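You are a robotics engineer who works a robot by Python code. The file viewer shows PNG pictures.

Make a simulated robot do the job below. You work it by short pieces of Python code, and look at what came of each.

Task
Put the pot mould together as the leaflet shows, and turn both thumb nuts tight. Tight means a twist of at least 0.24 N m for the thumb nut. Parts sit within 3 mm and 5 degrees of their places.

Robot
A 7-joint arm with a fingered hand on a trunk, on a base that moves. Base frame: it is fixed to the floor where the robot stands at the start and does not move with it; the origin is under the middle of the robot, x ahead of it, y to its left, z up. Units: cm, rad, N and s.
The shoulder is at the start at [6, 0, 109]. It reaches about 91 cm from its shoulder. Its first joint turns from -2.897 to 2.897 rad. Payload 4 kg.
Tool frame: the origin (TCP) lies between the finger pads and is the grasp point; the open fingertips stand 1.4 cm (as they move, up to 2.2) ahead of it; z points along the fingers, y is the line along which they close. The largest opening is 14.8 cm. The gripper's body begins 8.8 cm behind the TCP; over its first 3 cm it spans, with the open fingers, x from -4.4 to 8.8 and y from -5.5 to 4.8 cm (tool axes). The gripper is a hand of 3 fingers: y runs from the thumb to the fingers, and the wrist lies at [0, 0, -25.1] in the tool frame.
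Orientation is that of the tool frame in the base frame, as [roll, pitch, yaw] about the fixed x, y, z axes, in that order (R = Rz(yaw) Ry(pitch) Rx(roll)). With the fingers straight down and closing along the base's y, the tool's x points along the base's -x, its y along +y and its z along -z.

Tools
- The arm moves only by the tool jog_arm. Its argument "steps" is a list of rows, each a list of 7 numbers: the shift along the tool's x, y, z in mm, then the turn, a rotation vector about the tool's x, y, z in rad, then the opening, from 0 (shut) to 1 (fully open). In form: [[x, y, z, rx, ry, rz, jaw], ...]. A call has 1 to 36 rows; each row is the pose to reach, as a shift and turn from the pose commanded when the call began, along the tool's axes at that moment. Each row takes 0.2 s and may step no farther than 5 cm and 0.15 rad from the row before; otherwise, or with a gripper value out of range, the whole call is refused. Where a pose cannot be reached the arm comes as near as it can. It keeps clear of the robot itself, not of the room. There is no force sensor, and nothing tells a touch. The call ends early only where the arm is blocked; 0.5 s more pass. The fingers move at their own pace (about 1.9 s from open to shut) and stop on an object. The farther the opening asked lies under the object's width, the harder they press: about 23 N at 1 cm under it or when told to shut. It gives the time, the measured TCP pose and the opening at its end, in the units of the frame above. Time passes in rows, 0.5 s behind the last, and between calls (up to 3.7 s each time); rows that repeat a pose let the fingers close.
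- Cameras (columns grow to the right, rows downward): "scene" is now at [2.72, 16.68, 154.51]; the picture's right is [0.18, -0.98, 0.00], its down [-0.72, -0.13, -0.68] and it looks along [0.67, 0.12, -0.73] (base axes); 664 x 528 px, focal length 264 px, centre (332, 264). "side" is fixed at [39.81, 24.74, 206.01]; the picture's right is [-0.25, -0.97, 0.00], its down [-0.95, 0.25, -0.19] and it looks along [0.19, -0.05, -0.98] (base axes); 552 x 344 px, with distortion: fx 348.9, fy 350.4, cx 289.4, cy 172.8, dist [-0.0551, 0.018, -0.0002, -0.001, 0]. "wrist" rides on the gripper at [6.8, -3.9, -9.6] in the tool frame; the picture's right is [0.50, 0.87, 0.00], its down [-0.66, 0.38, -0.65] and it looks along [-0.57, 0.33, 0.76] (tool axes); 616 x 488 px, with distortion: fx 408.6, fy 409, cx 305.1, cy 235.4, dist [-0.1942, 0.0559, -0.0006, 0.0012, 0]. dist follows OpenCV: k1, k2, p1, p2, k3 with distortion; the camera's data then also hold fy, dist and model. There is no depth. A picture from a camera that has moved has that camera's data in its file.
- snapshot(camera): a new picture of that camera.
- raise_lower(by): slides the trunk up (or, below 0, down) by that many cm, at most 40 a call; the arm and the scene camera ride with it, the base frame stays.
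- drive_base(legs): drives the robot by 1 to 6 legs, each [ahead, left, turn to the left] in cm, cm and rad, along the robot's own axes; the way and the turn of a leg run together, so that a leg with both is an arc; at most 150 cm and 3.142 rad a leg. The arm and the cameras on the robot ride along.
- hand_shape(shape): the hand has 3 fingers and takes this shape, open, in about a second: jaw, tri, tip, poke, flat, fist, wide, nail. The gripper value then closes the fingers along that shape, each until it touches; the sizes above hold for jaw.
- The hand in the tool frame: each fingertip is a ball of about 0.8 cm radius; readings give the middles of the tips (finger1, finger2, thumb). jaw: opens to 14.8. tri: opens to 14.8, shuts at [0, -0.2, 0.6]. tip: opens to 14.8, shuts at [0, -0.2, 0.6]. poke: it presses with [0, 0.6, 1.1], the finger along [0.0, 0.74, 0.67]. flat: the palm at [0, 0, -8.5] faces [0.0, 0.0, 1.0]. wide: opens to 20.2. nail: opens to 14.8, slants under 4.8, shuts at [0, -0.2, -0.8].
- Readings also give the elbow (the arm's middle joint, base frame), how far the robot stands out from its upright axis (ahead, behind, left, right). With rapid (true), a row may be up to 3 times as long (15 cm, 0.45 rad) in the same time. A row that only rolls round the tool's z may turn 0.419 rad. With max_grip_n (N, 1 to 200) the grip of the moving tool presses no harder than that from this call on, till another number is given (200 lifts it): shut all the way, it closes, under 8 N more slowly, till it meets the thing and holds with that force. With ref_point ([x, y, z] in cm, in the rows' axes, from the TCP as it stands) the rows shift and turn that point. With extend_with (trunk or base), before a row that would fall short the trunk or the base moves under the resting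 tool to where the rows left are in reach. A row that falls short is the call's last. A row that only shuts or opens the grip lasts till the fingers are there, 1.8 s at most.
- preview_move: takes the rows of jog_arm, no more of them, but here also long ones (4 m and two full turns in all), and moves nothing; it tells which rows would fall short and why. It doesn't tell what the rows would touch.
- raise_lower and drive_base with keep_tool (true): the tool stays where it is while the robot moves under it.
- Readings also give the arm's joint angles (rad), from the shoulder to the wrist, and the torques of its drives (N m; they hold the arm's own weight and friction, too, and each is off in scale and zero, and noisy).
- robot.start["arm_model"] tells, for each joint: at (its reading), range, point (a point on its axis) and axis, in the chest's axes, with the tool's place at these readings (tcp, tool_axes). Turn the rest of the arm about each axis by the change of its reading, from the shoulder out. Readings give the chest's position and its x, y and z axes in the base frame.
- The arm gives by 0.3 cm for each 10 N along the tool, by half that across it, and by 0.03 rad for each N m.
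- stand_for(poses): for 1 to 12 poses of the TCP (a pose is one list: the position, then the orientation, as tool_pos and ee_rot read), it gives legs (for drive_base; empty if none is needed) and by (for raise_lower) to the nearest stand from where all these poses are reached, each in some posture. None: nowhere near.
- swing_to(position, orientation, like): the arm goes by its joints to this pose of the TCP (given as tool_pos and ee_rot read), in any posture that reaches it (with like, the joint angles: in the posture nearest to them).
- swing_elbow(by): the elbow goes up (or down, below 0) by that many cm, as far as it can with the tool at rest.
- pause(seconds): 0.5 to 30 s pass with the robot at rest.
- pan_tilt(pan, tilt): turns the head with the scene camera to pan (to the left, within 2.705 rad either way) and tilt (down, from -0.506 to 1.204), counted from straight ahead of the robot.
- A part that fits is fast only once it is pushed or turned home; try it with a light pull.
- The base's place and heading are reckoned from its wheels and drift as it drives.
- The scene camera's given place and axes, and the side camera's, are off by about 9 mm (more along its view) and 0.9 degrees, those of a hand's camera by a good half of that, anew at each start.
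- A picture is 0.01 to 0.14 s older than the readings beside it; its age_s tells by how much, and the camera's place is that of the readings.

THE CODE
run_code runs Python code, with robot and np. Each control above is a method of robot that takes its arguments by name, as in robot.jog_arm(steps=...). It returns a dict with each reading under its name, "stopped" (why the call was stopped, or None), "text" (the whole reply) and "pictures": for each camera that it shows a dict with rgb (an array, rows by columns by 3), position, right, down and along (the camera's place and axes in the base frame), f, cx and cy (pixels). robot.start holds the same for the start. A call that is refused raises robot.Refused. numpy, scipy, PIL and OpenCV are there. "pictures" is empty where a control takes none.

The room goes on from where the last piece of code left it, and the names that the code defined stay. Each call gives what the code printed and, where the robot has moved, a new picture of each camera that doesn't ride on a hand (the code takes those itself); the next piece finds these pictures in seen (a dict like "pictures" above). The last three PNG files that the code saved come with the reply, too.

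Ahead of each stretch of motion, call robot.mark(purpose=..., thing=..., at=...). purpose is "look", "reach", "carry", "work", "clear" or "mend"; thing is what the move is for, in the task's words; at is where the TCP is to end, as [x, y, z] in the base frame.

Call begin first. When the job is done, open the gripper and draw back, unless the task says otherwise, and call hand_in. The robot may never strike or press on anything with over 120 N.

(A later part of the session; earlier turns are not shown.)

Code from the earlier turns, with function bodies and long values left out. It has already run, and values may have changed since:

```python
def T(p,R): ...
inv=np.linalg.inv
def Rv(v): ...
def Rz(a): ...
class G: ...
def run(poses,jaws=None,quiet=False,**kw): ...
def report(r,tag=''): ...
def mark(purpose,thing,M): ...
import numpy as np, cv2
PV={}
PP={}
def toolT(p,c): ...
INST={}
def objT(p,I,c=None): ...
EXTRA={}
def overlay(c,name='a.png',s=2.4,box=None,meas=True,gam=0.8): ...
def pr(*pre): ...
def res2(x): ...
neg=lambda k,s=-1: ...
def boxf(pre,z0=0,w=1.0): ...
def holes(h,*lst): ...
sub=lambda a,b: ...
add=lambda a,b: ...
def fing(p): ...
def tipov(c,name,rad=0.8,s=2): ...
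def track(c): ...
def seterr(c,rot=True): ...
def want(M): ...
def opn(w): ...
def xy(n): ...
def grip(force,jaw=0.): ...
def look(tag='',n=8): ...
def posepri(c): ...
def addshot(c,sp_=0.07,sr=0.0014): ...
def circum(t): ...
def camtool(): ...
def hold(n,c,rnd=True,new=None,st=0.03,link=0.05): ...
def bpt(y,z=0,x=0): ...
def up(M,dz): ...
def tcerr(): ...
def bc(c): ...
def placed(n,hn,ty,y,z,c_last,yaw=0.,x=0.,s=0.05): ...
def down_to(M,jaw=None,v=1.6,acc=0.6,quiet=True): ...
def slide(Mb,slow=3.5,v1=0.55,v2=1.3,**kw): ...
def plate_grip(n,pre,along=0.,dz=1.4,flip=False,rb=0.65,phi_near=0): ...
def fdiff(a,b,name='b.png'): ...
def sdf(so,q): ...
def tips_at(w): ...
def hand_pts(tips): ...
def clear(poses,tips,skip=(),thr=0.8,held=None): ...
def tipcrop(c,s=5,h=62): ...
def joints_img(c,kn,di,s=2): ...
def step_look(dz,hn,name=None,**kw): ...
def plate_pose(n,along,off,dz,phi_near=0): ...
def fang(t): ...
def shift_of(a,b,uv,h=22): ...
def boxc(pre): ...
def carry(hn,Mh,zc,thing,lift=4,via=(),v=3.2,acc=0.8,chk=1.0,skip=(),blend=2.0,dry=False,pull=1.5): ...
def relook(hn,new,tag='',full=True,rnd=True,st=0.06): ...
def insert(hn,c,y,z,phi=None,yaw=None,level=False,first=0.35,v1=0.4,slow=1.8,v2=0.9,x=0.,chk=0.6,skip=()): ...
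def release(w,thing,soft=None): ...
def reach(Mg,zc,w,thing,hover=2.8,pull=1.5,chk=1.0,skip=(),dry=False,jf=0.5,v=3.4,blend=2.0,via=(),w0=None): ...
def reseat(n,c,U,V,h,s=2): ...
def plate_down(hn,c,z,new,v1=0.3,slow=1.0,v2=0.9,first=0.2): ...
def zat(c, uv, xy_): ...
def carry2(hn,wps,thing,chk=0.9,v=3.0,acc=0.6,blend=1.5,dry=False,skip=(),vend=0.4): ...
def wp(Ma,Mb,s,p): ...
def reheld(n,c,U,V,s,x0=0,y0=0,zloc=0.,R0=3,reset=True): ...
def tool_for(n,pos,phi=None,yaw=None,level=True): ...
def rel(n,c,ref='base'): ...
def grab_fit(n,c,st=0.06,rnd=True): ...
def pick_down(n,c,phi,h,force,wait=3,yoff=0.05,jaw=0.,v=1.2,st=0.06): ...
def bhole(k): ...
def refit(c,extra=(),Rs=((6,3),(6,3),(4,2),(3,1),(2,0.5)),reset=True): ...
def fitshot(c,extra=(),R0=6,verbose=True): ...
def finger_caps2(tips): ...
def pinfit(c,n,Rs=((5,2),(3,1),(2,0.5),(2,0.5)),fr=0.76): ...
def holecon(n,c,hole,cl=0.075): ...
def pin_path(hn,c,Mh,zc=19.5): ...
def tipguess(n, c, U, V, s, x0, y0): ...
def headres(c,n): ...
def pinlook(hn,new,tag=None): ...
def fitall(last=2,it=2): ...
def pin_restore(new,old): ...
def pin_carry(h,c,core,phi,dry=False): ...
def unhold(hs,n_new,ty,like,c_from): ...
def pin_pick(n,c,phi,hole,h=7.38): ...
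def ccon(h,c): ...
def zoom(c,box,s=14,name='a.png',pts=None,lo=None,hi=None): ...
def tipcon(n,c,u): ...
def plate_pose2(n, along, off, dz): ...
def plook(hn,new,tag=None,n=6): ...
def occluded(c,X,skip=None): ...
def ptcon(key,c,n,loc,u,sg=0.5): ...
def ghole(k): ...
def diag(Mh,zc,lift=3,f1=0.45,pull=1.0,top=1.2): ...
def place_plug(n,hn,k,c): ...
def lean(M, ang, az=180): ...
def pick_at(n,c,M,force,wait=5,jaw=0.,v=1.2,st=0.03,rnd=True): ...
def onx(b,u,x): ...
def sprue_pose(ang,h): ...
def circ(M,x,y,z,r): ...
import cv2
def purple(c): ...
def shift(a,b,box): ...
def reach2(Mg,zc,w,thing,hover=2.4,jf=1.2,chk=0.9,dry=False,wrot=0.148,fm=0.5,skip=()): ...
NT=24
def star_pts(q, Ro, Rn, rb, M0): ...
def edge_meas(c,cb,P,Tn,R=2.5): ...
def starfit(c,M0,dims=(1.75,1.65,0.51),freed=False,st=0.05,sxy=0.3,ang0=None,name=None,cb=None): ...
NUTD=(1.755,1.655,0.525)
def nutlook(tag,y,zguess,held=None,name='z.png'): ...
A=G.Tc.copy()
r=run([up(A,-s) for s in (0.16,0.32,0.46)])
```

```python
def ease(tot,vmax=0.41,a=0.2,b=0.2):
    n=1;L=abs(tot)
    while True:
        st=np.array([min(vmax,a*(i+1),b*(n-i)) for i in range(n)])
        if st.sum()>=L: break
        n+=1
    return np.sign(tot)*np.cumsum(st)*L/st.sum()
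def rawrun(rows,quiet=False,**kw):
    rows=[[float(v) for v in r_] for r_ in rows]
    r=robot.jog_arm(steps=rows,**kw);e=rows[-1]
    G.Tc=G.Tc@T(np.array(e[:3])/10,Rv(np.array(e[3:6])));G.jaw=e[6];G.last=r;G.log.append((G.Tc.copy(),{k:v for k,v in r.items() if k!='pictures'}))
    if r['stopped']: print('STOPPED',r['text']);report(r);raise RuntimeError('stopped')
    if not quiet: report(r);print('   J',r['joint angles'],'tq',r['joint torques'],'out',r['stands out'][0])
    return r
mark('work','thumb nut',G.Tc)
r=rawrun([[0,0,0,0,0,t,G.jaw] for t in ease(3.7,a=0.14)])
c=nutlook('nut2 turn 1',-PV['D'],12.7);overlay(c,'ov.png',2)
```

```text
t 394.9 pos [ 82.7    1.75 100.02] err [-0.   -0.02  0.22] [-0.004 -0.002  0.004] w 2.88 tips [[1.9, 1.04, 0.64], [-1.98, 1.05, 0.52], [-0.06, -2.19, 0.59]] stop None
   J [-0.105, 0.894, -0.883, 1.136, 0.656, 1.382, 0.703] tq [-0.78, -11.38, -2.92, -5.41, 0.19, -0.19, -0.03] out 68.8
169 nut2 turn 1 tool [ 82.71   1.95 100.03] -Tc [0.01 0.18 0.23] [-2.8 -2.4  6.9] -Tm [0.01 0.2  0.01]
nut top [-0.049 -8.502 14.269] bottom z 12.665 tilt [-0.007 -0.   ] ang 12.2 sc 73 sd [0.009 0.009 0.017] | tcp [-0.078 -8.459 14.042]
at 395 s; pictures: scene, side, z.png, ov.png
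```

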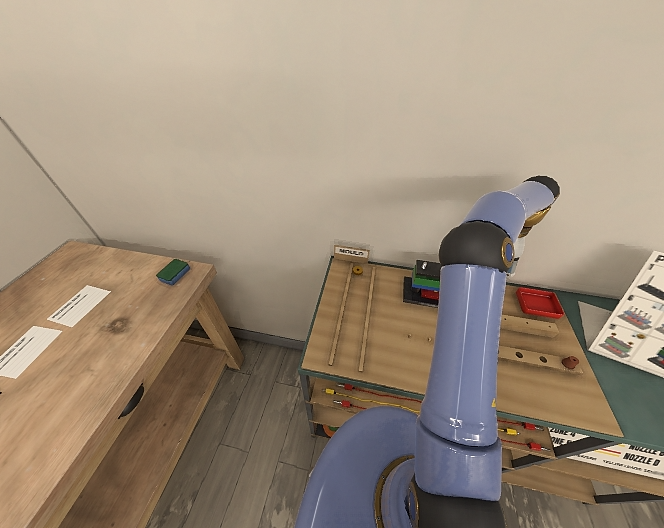

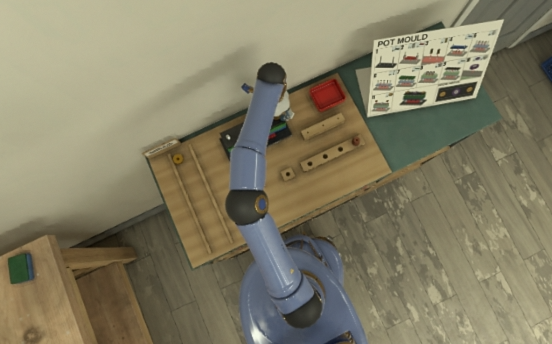

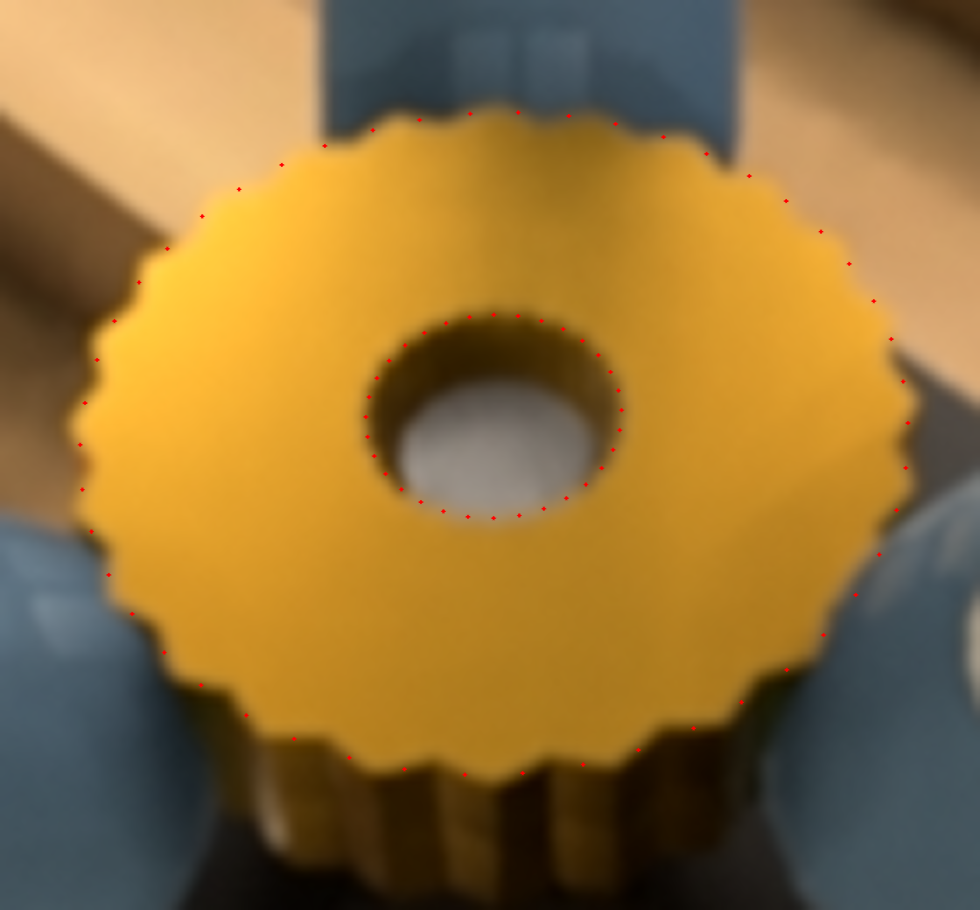

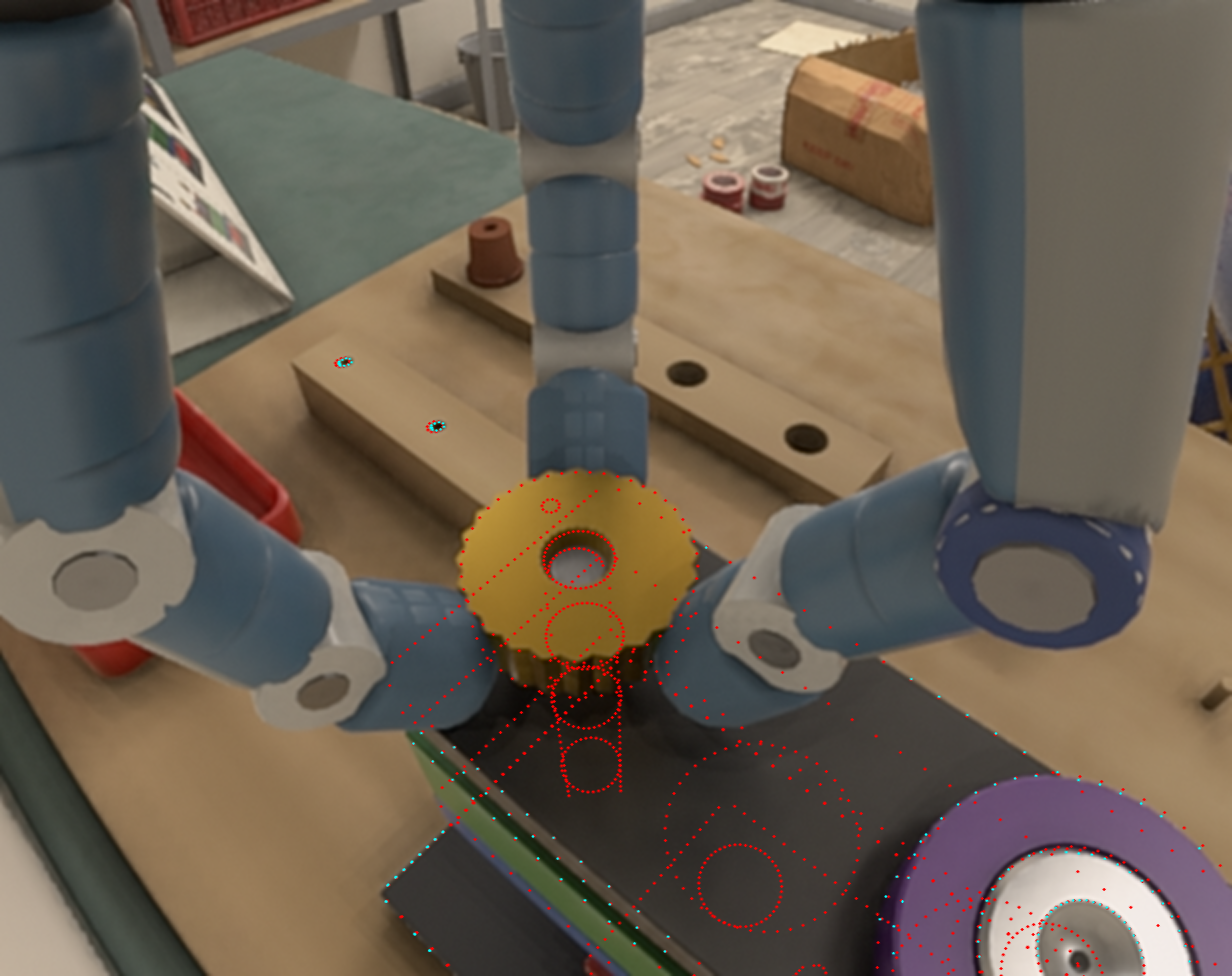

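```python
print(G.last["joints allow a turn about the tool's z of"])
r=rawrun([[0,0,0,0,0,t,G.jaw] for t in ease(2.05)]);print(G.last["joints allow a turn about the tool's z of"])
c=nutlook('nut2 turn 1b',-PV['D'],12.62);overlay(c,'ov.png',2)
```

```text
[2.443, -4.189]
 t 396.8 pos [ 82.79   1.95 100.03] err [0.09 0.18 0.23] [-0.002 -0.002 -0.002] w 2.91 tips [[2.02, 1.03, 0.46], [-1.8, 1.14, 0.65], [-0.06, -2.19, 0.59]] stop None
   J [-0.208, 1.035, -1.206, 1.141, 0.937, 1.501, 2.637] tq [-0.31, -11.54, -4.2, -4.88, -0.09, -0.02, -0.07] out 66.7
[0.349, -6.109]
170 nut2 turn 1b tool [82.83  2.   99.92] -Tc [0.13 0.22 0.12] [-2.1 -3.9  0.4] -Tm [ 0.04  0.05 -0.11]
nut top [-0.025 -8.508 14.23 ] bottom z 12.626 tilt [-0.004 -0.001] ang 1.2 sc 67 sd [0.004 0.01  0.015] | tcp [ 0.039 -8.41  13.938]
at 397 s; pictures: scene, side, z.png, ov.png
```

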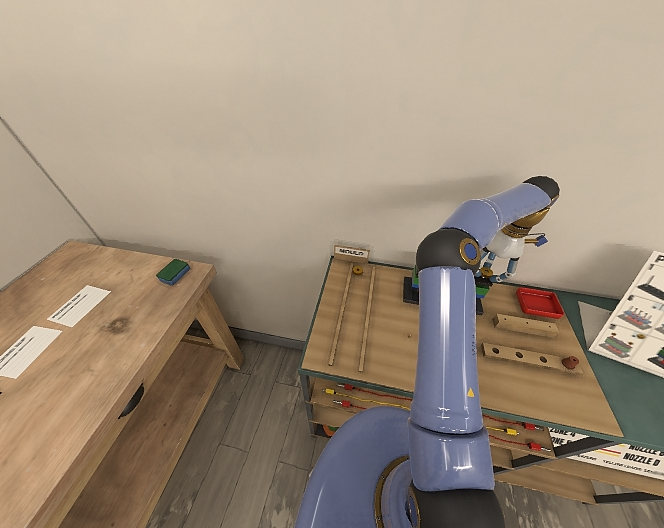

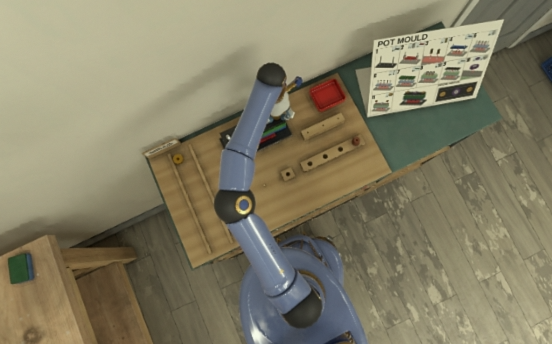

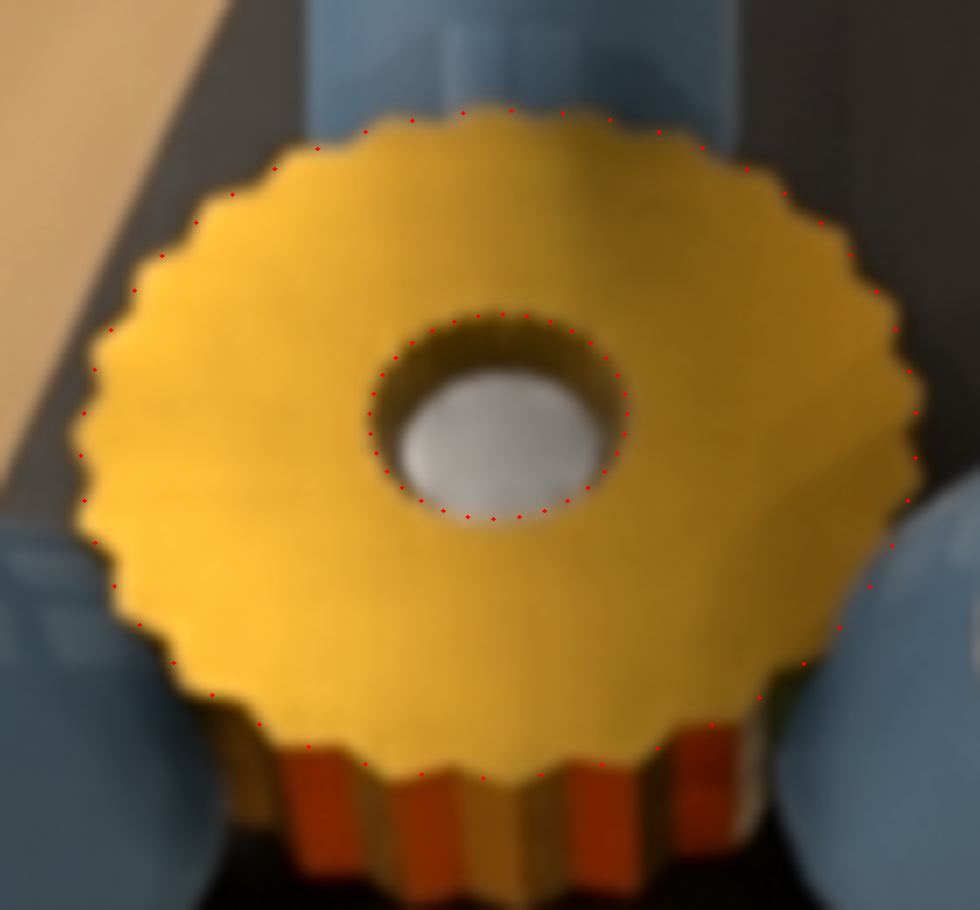

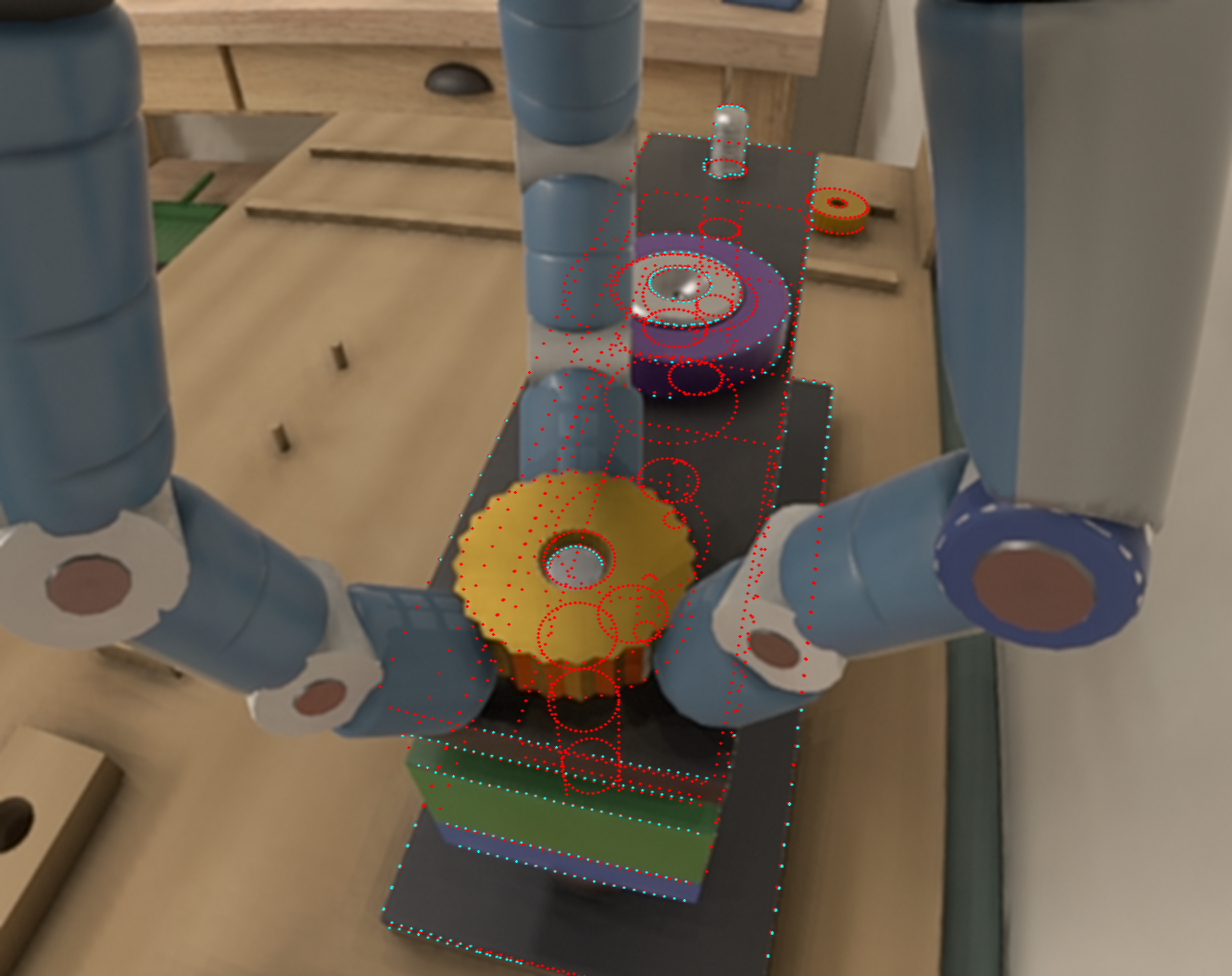

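```python
def stroke_rows(back,fwd,d_bench=(0,0,0),wopen=4.2,wgrip=2.3,a=0.2):
    d=(G.Tc[:3,:3].T@np.array(d_bench,float))*10
    rows=[[0,0,0,0,0,0,opn(wopen)]]
    if back>0:
        rows+=[[*d,0,0,-0.14,opn(wopen)]]
        e=ease(back-0.14,a=0.3,b=0.22);rows+=[[*d,0,0,-0.14-t,opn(wopen)] for t in e]
    rows+=[[*d,0,0,-back,opn(wgrip)]]
    if fwd>0: rows+=[[*d,0,0,-back+t,opn(wgrip)] for t in ease(fwd,a=a,b=0.22)]
    return rows
rows=stroke_rows(5.7,5.7,(-0.02,-0.06,0.42));print(len(rows))
t0=G.last['time_s'];r=rawrun(rows);print(r['time_s']-t0)
c=nutlook('nut2 turn 2',-PV['D'],12.49)
```

```text
33
 t 405.7 pos [ 82.76   1.92 100.11] err [ 0.08  0.21 -0.11] [ 0.001 -0.001 -0.002] w 2.9 tips [[1.87, 1.1, 0.54], [-1.91, 1.11, 0.59], [-0.06, -2.19, 0.59]] stop None
   J [-0.208, 1.038, -1.211, 1.141, 0.942, 1.506, 2.634] tq [-0.04, -14.38, -5.59, -7.24, 0.02, -0.53, -0.09] out 66.7
8.899999999999977
171 nut2 turn 2 tool [ 82.79   1.94 100.02] -Tc [ 0.11  0.23 -0.2 ] [ 0.6 -2.5 -0.7] -Tm [ 0.03  0.02 -0.09]
nut top [-0.021 -8.517 14.108] bottom z 12.504 tilt [-0.004 -0.001] ang 3.0 sc 60 sd [0.004 0.012 0.017] | tcp [ 0.002 -8.467 14.032]
at 406 s; pictures: scene, side, z.png
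```

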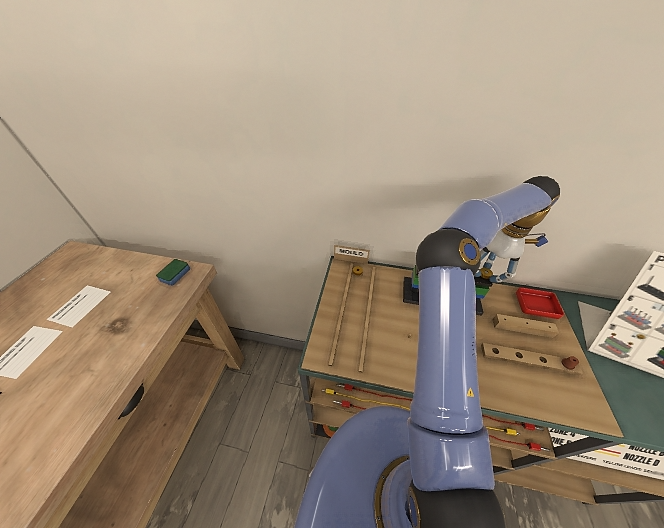

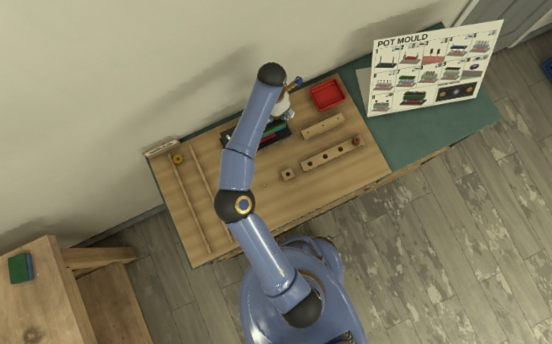

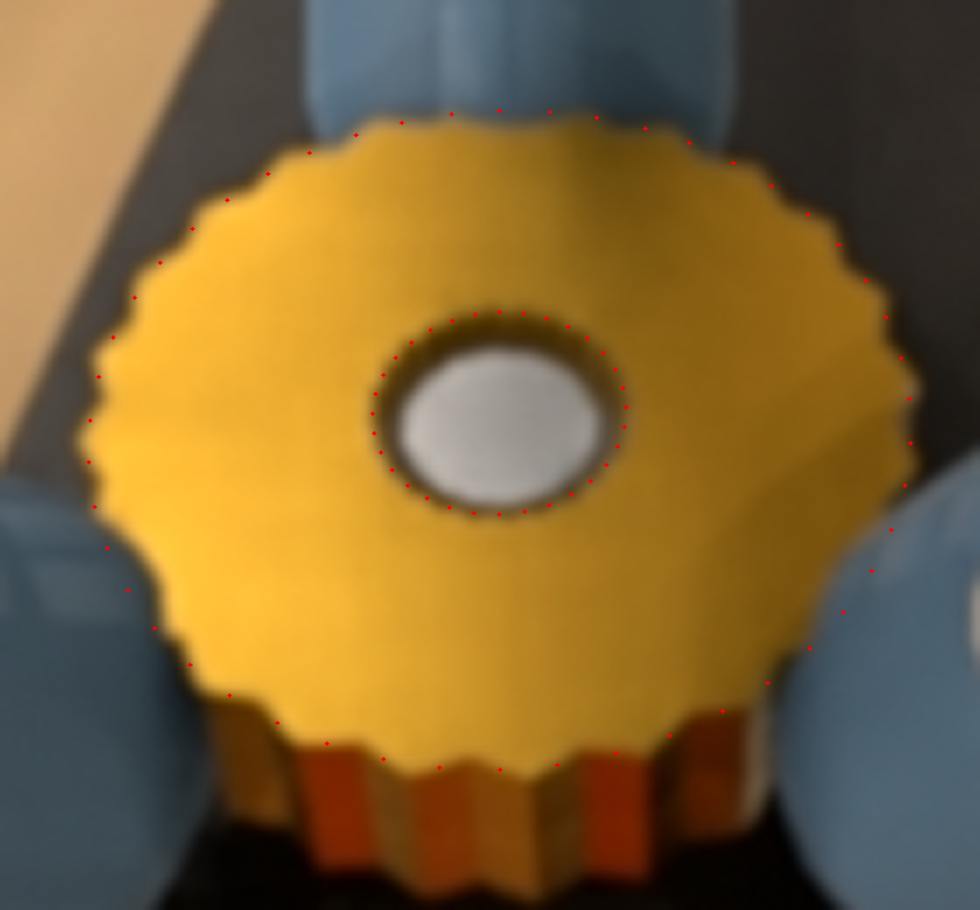

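```python
rows=stroke_rows(5.7,5.7,(-0.01,-0.02,-0.15));r=rawrun(rows)
c=nutlook('nut2 turn 3',-PV['D'],12.37)
```

```text
t 414.5 pos [82.81  1.77 99.92] err [ 0.14  0.08 -0.15] [-0.001 -0.001 -0.006] w 2.96 tips [[1.87, 1.2, 0.41], [-1.97, 1.07, 0.61], [-0.06, -2.19, 0.59]] stop None
   J [-0.204, 1.038, -1.21, 1.138, 0.942, 1.504, 2.635] tq [0.82, -14.66, -7.24, -7.31, -0.31, -1.01, -0.11] out 66.7
172 nut2 turn 3 tool [82.72  1.91 99.81] -Tc [ 0.05  0.22 -0.26] [-0.2 -3.1  0.6] -Tm [-0.09  0.14 -0.11]
nut top [-0.155 -8.516 13.959] bottom z 12.355 tilt [-0.005 -0.003] ang 4.4 sc 70 sd [0.005 0.013 0.018] | tcp [-0.067 -8.5   13.824]
at 414 s; pictures: scene, side, z.png
```

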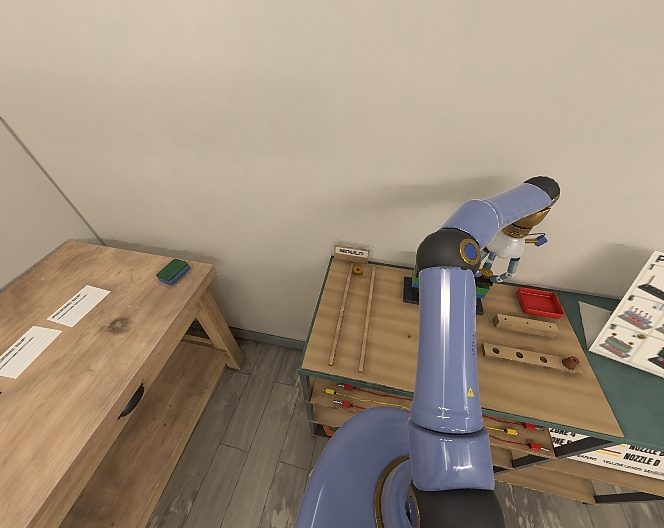

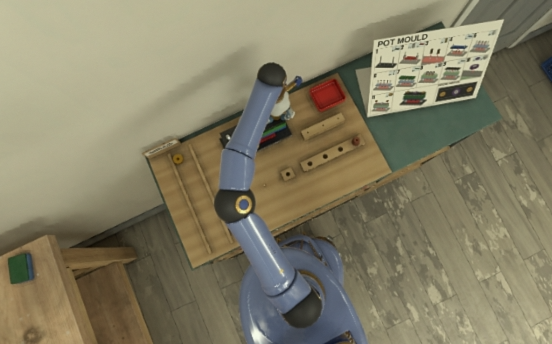

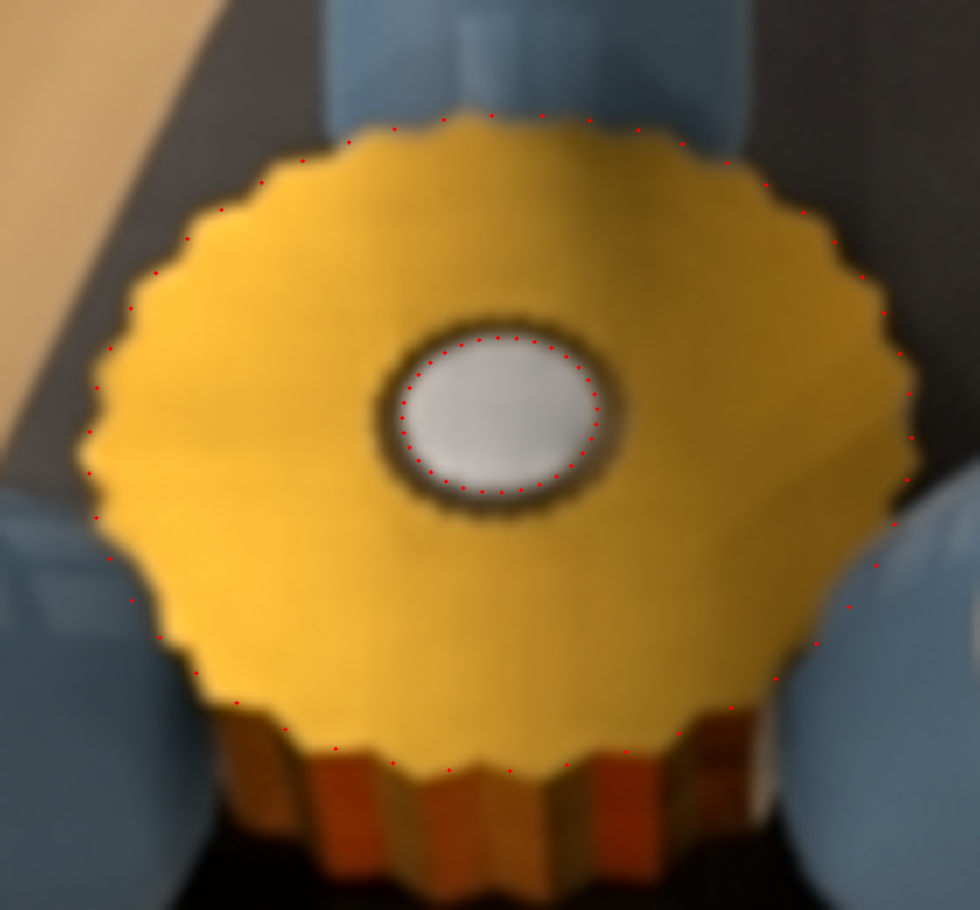

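```python
overlay(c,'ov.png',2)
A_=G.shots[171]['f32'][::-1,::-1];B_=c['f32'][::-1,::-1]
D_=np.stack([A_.mean(2),B_.mean(2),B_.mean(2)],-1)
cv2.imwrite('z.png',cv2.resize((np.clip(D_/220,0,1)**0.7*255).astype(np.uint8)[...,::-1],None,fx=2,fy=2,interpolation=cv2.INTER_CUBIC))
```

```text
at 414 s; pictures: ov.png, z.png
```

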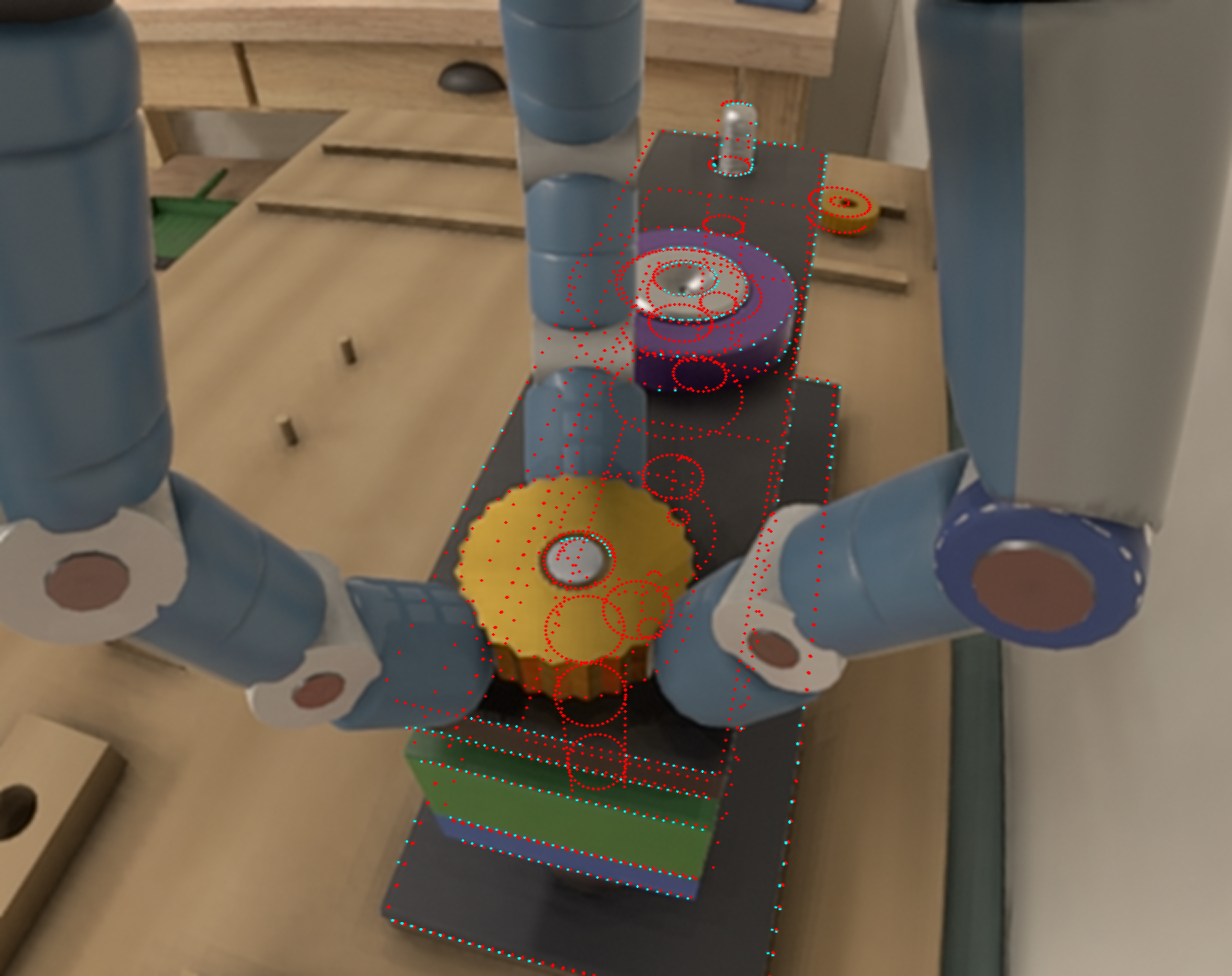

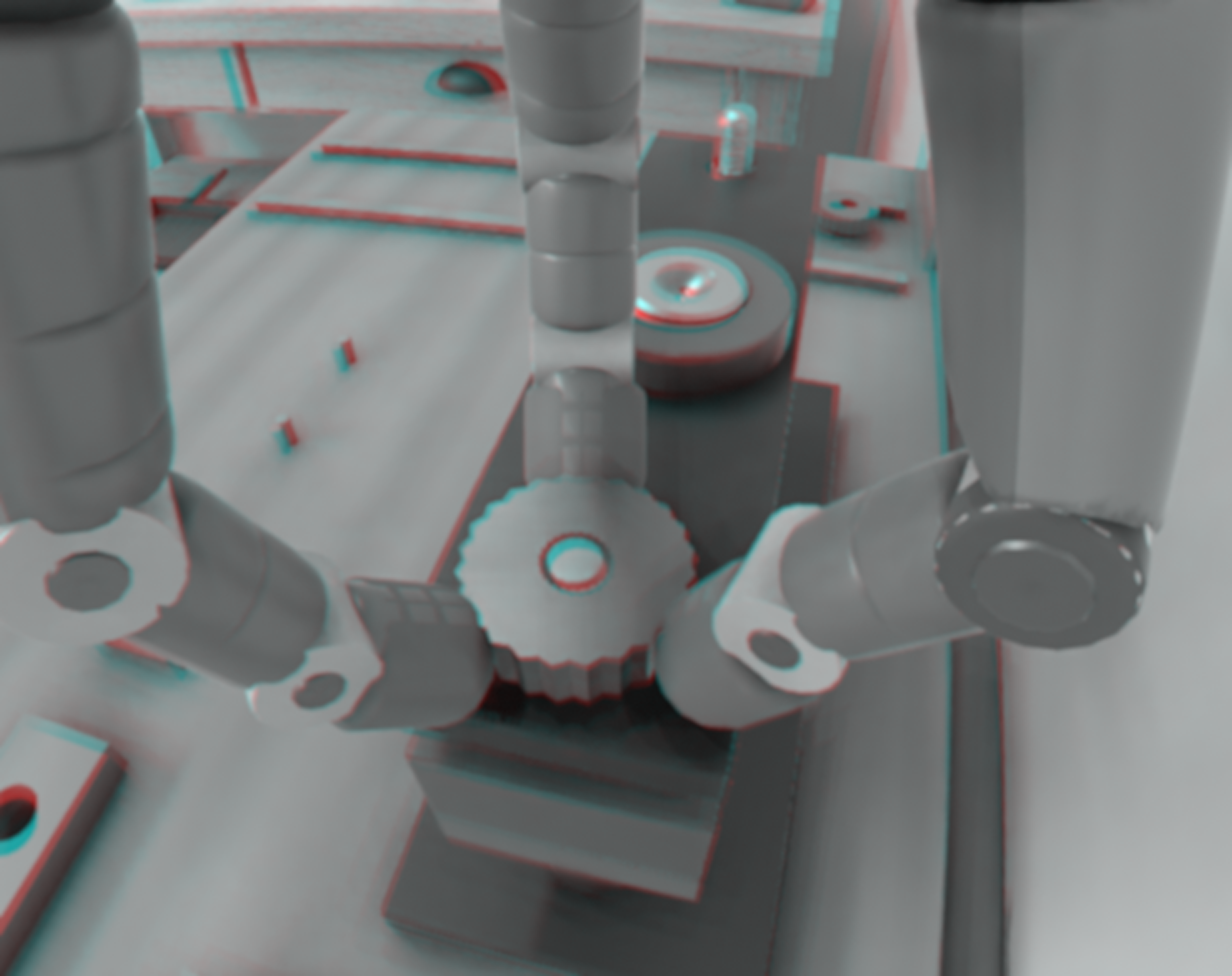

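```python
def star_pts(q,Ro,Rn,rb,M0):
    M=T(M0[:3,3]+q[:3],Rv(np.array([q[3],q[4],0]))@M0[:3,:3]@Rz(q[5]))
    k=np.arange(2*NT+1);an=k*np.pi/NT;rr=np.where(k%2==0,Ro,Rn);V=np.c_[rr*np.cos(an),rr*np.sin(an),0*an]
    mid=(V[1:]+V[:-1])/2;tg=V[1:]-V[:-1];tg/=np.linalg.norm(tg,axis=1)[:,None]
    if rb>0.1:
        ab=np.linspace(0,2*np.pi,32,endpoint=False);mid=np.vstack([mid,np.c_[rb*np.cos(ab),rb*np.sin(ab),0*ab]]);tg=np.vstack([tg,np.c_[-np.sin(ab),np.cos(ab),0*ab]])
    return mid@M[:3,:3].T+M[:3,3],tg@M[:3,:3].T,M
def nutfit(c,y,zguess,name='z.png',bore=False):
    MB=objT(PV,INST['base']);M0=T(bpt(y,zguess+1.604),np.eye(3))
    M,x,sd,sc=starfit(c,M0,dims=NUTD if bore else (NUTD[0],NUTD[1],0.),name=name,sxy=0.08)
    q=inv(MB)@M;Mt=inv(MB)@toolT(PV,c);c['nutang']=np.degrees(x[5])%15
    print('nut top',q[:3,3].round(3),'bottom z %.3f'%(q[2,3]-1.604),'tilt',x[3:5].round(3),'ang %.1f'%(c['nutang']),'sc %.0f'%sc,'sd',sd[:3].round(3),'| tcp',Mt[:3,3].round(3))
    c['nut']=q;c['tcpl']=Mt
def nutlook(tag,y,zguess,name='z.png',bore=False,skip=('nut1','redP','nut2_h2','nut1_h2')):
    c=look(tag);c['skip']=set(skip);refit(c,Rs=((9,5),(8,4),(6,3),(4,2),(3,1),(2,0.5)));track(c);nutfit(c,y,zguess,name,bore);return c
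c['skip']={'redP','nut2_h2'}
refit(c,Rs=((9,5),(8,4),(6,3),(4,2),(3,1),(2,0.5)));track(c);nutfit(c,-PV['D'],12.37,None);overlay(c,'ov.png',2)
nutfit(G.shots[171],-PV['D'],12.5,None);nutfit(G.shots[170],-PV['D'],12.62,None)
```

```text
172 nut2 turn 3 tool [82.72  1.91 99.81] -Tc [ 0.05  0.22 -0.26] [-0.  -3.   1.7] -Tm [-0.09  0.14 -0.11]
nut top [-0.148 -8.519 13.951] bottom z 12.347 tilt [-0.004 -0.001] ang 4.5 sc 40 sd [0.005 0.013 0.017] | tcp [-0.064 -8.498 13.82 ]
nut top [-0.021 -8.519 14.112] bottom z 12.508 tilt [-0.005 -0.002] ang 3.0 sc 36 sd [0.005 0.013 0.018] | tcp [ 0.002 -8.467 14.032]
nut top [-0.025 -8.511 14.237] bottom z 12.633 tilt [-0.005 -0.002] ang 1.2 sc 45 sd [0.005 0.011 0.015] | tcp [ 0.039 -8.41  13.938]
at 414 s; pictures: ov.png
```

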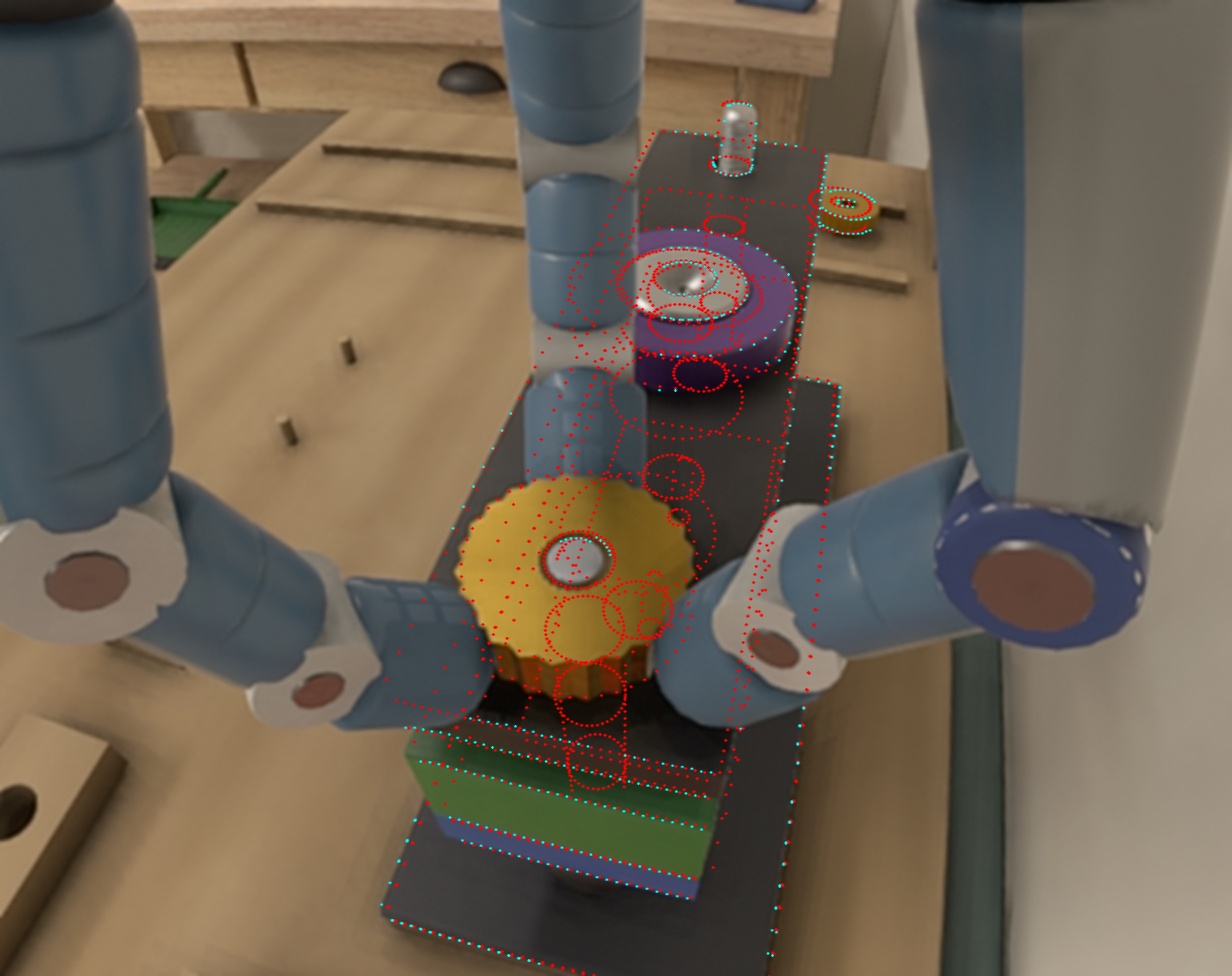

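```python
def loosen(c,sp_=0.2,sr=0.012):
    EXTRA.pop('pose%d'%c['id'],None)
    for i in range(6): PP['s%d_%d'%(c['id'],i)]=(0.,sp_ if i<3 else sr)
RS=((9,5),(8,4),(6,3),(4,2),(3,1),(2,0.5))
def nutlook(tag,y,zguess,name='z.png',bore=False,skip=('redP','nut2_h2','nut1_h2')):
    c=look(tag);c['skip']=set(skip);loosen(c);refit(c,Rs=RS);track(c);nutfit(c,y,zguess,name,bore);return c
for i,zg_ in ((170,12.62),(171,12.5),(172,12.36)):
    s_=G.shots[i];s_['skip']={'redP','nut2_h2'};loosen(s_);refit(s_,Rs=RS);track(s_);nutfit(s_,-PV['D'],zg_,None)
overlay(c,'ov.png',2)
```

```text
170 nut2 turn 1b tool [82.83  2.   99.92] -Tc [0.12 0.22 0.12] [-1.5 -4.7  0.8] -Tm [ 0.04  0.05 -0.11]
nut top [-0.027 -8.511 14.231] bottom z 12.627 tilt [-0.005 -0.003] ang 1.2 sc 45 sd [0.005 0.011 0.015] | tcp [ 0.037 -8.41  13.932]
171 nut2 turn 2 tool [ 82.78   1.95 100.  ] -Tc [ 0.1   0.23 -0.22] [ 0.9 -4.1 -0.7] -Tm [ 0.02  0.02 -0.11]
nut top [-0.032 -8.512 14.091] bottom z 12.487 tilt [-0.004 -0.003] ang 3.0 sc 36 sd [0.005 0.013 0.018] | tcp [-0.01 -8.46 14.01]
172 nut2 turn 3 tool [82.85  1.91 99.82] -Tc [ 0.18  0.22 -0.25] [-0.7 -3.7 17.2] -Tm [ 0.04  0.14 -0.1 ]
nut top [-0.021 -8.514 13.966] bottom z 12.362 tilt [-0.005 -0.002] ang 5.4 sc 39 sd [0.005 0.012 0.017] | tcp [ 0.063 -8.493 13.836]
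at 414 s; pictures: ov.png
```

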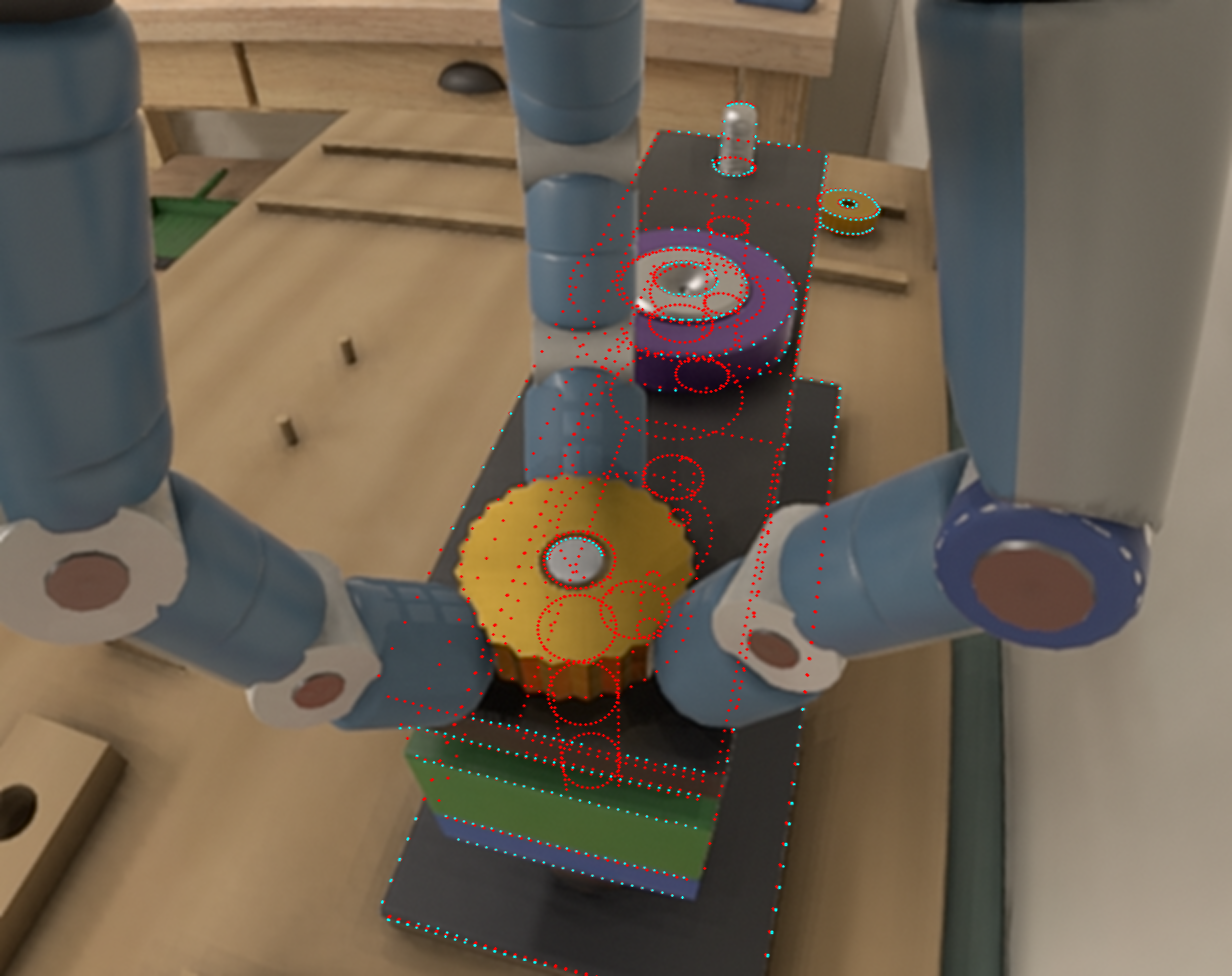

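```python
rows=stroke_rows(5.7,5.7,(-0.04,-0.01,-0.15));r=rawrun(rows)
c=nutlook('nut2 turn 4',-PV['D'],12.23);overlay(c,'ov.png',2)
```

```text
t 423.4 pos [82.82  1.86 99.79] err [ 0.19  0.18 -0.13] [ 0.005 -0.005 -0.001] w 2.9 tips [[1.87, 1.05, 0.56], [-1.94, 1.09, 0.55], [-0.06, -2.19, 0.59]] stop None
   J [-0.211, 1.049, -1.23, 1.148, 0.965, 1.51, 2.621] tq [-0.09, -13.73, -5.59, -6.68, -0.03, -0.26, -0.1] out 66.7
173 nut2 turn 4 tool [82.78  1.93 99.74] -Tc [ 0.15  0.24 -0.18] [ 3.5 -6.9 -0.8] -Tm [-0.04  0.06 -0.05]
nut top [-0.026 -8.518 13.836] bottom z 12.232 tilt [-0.005 -0.004] ang 5.0 sc 39 sd [0.005 0.013 0.018] | tcp [-0.006 -8.482 13.749]
at 423 s; pictures: scene, side, z.png, ov.png
```

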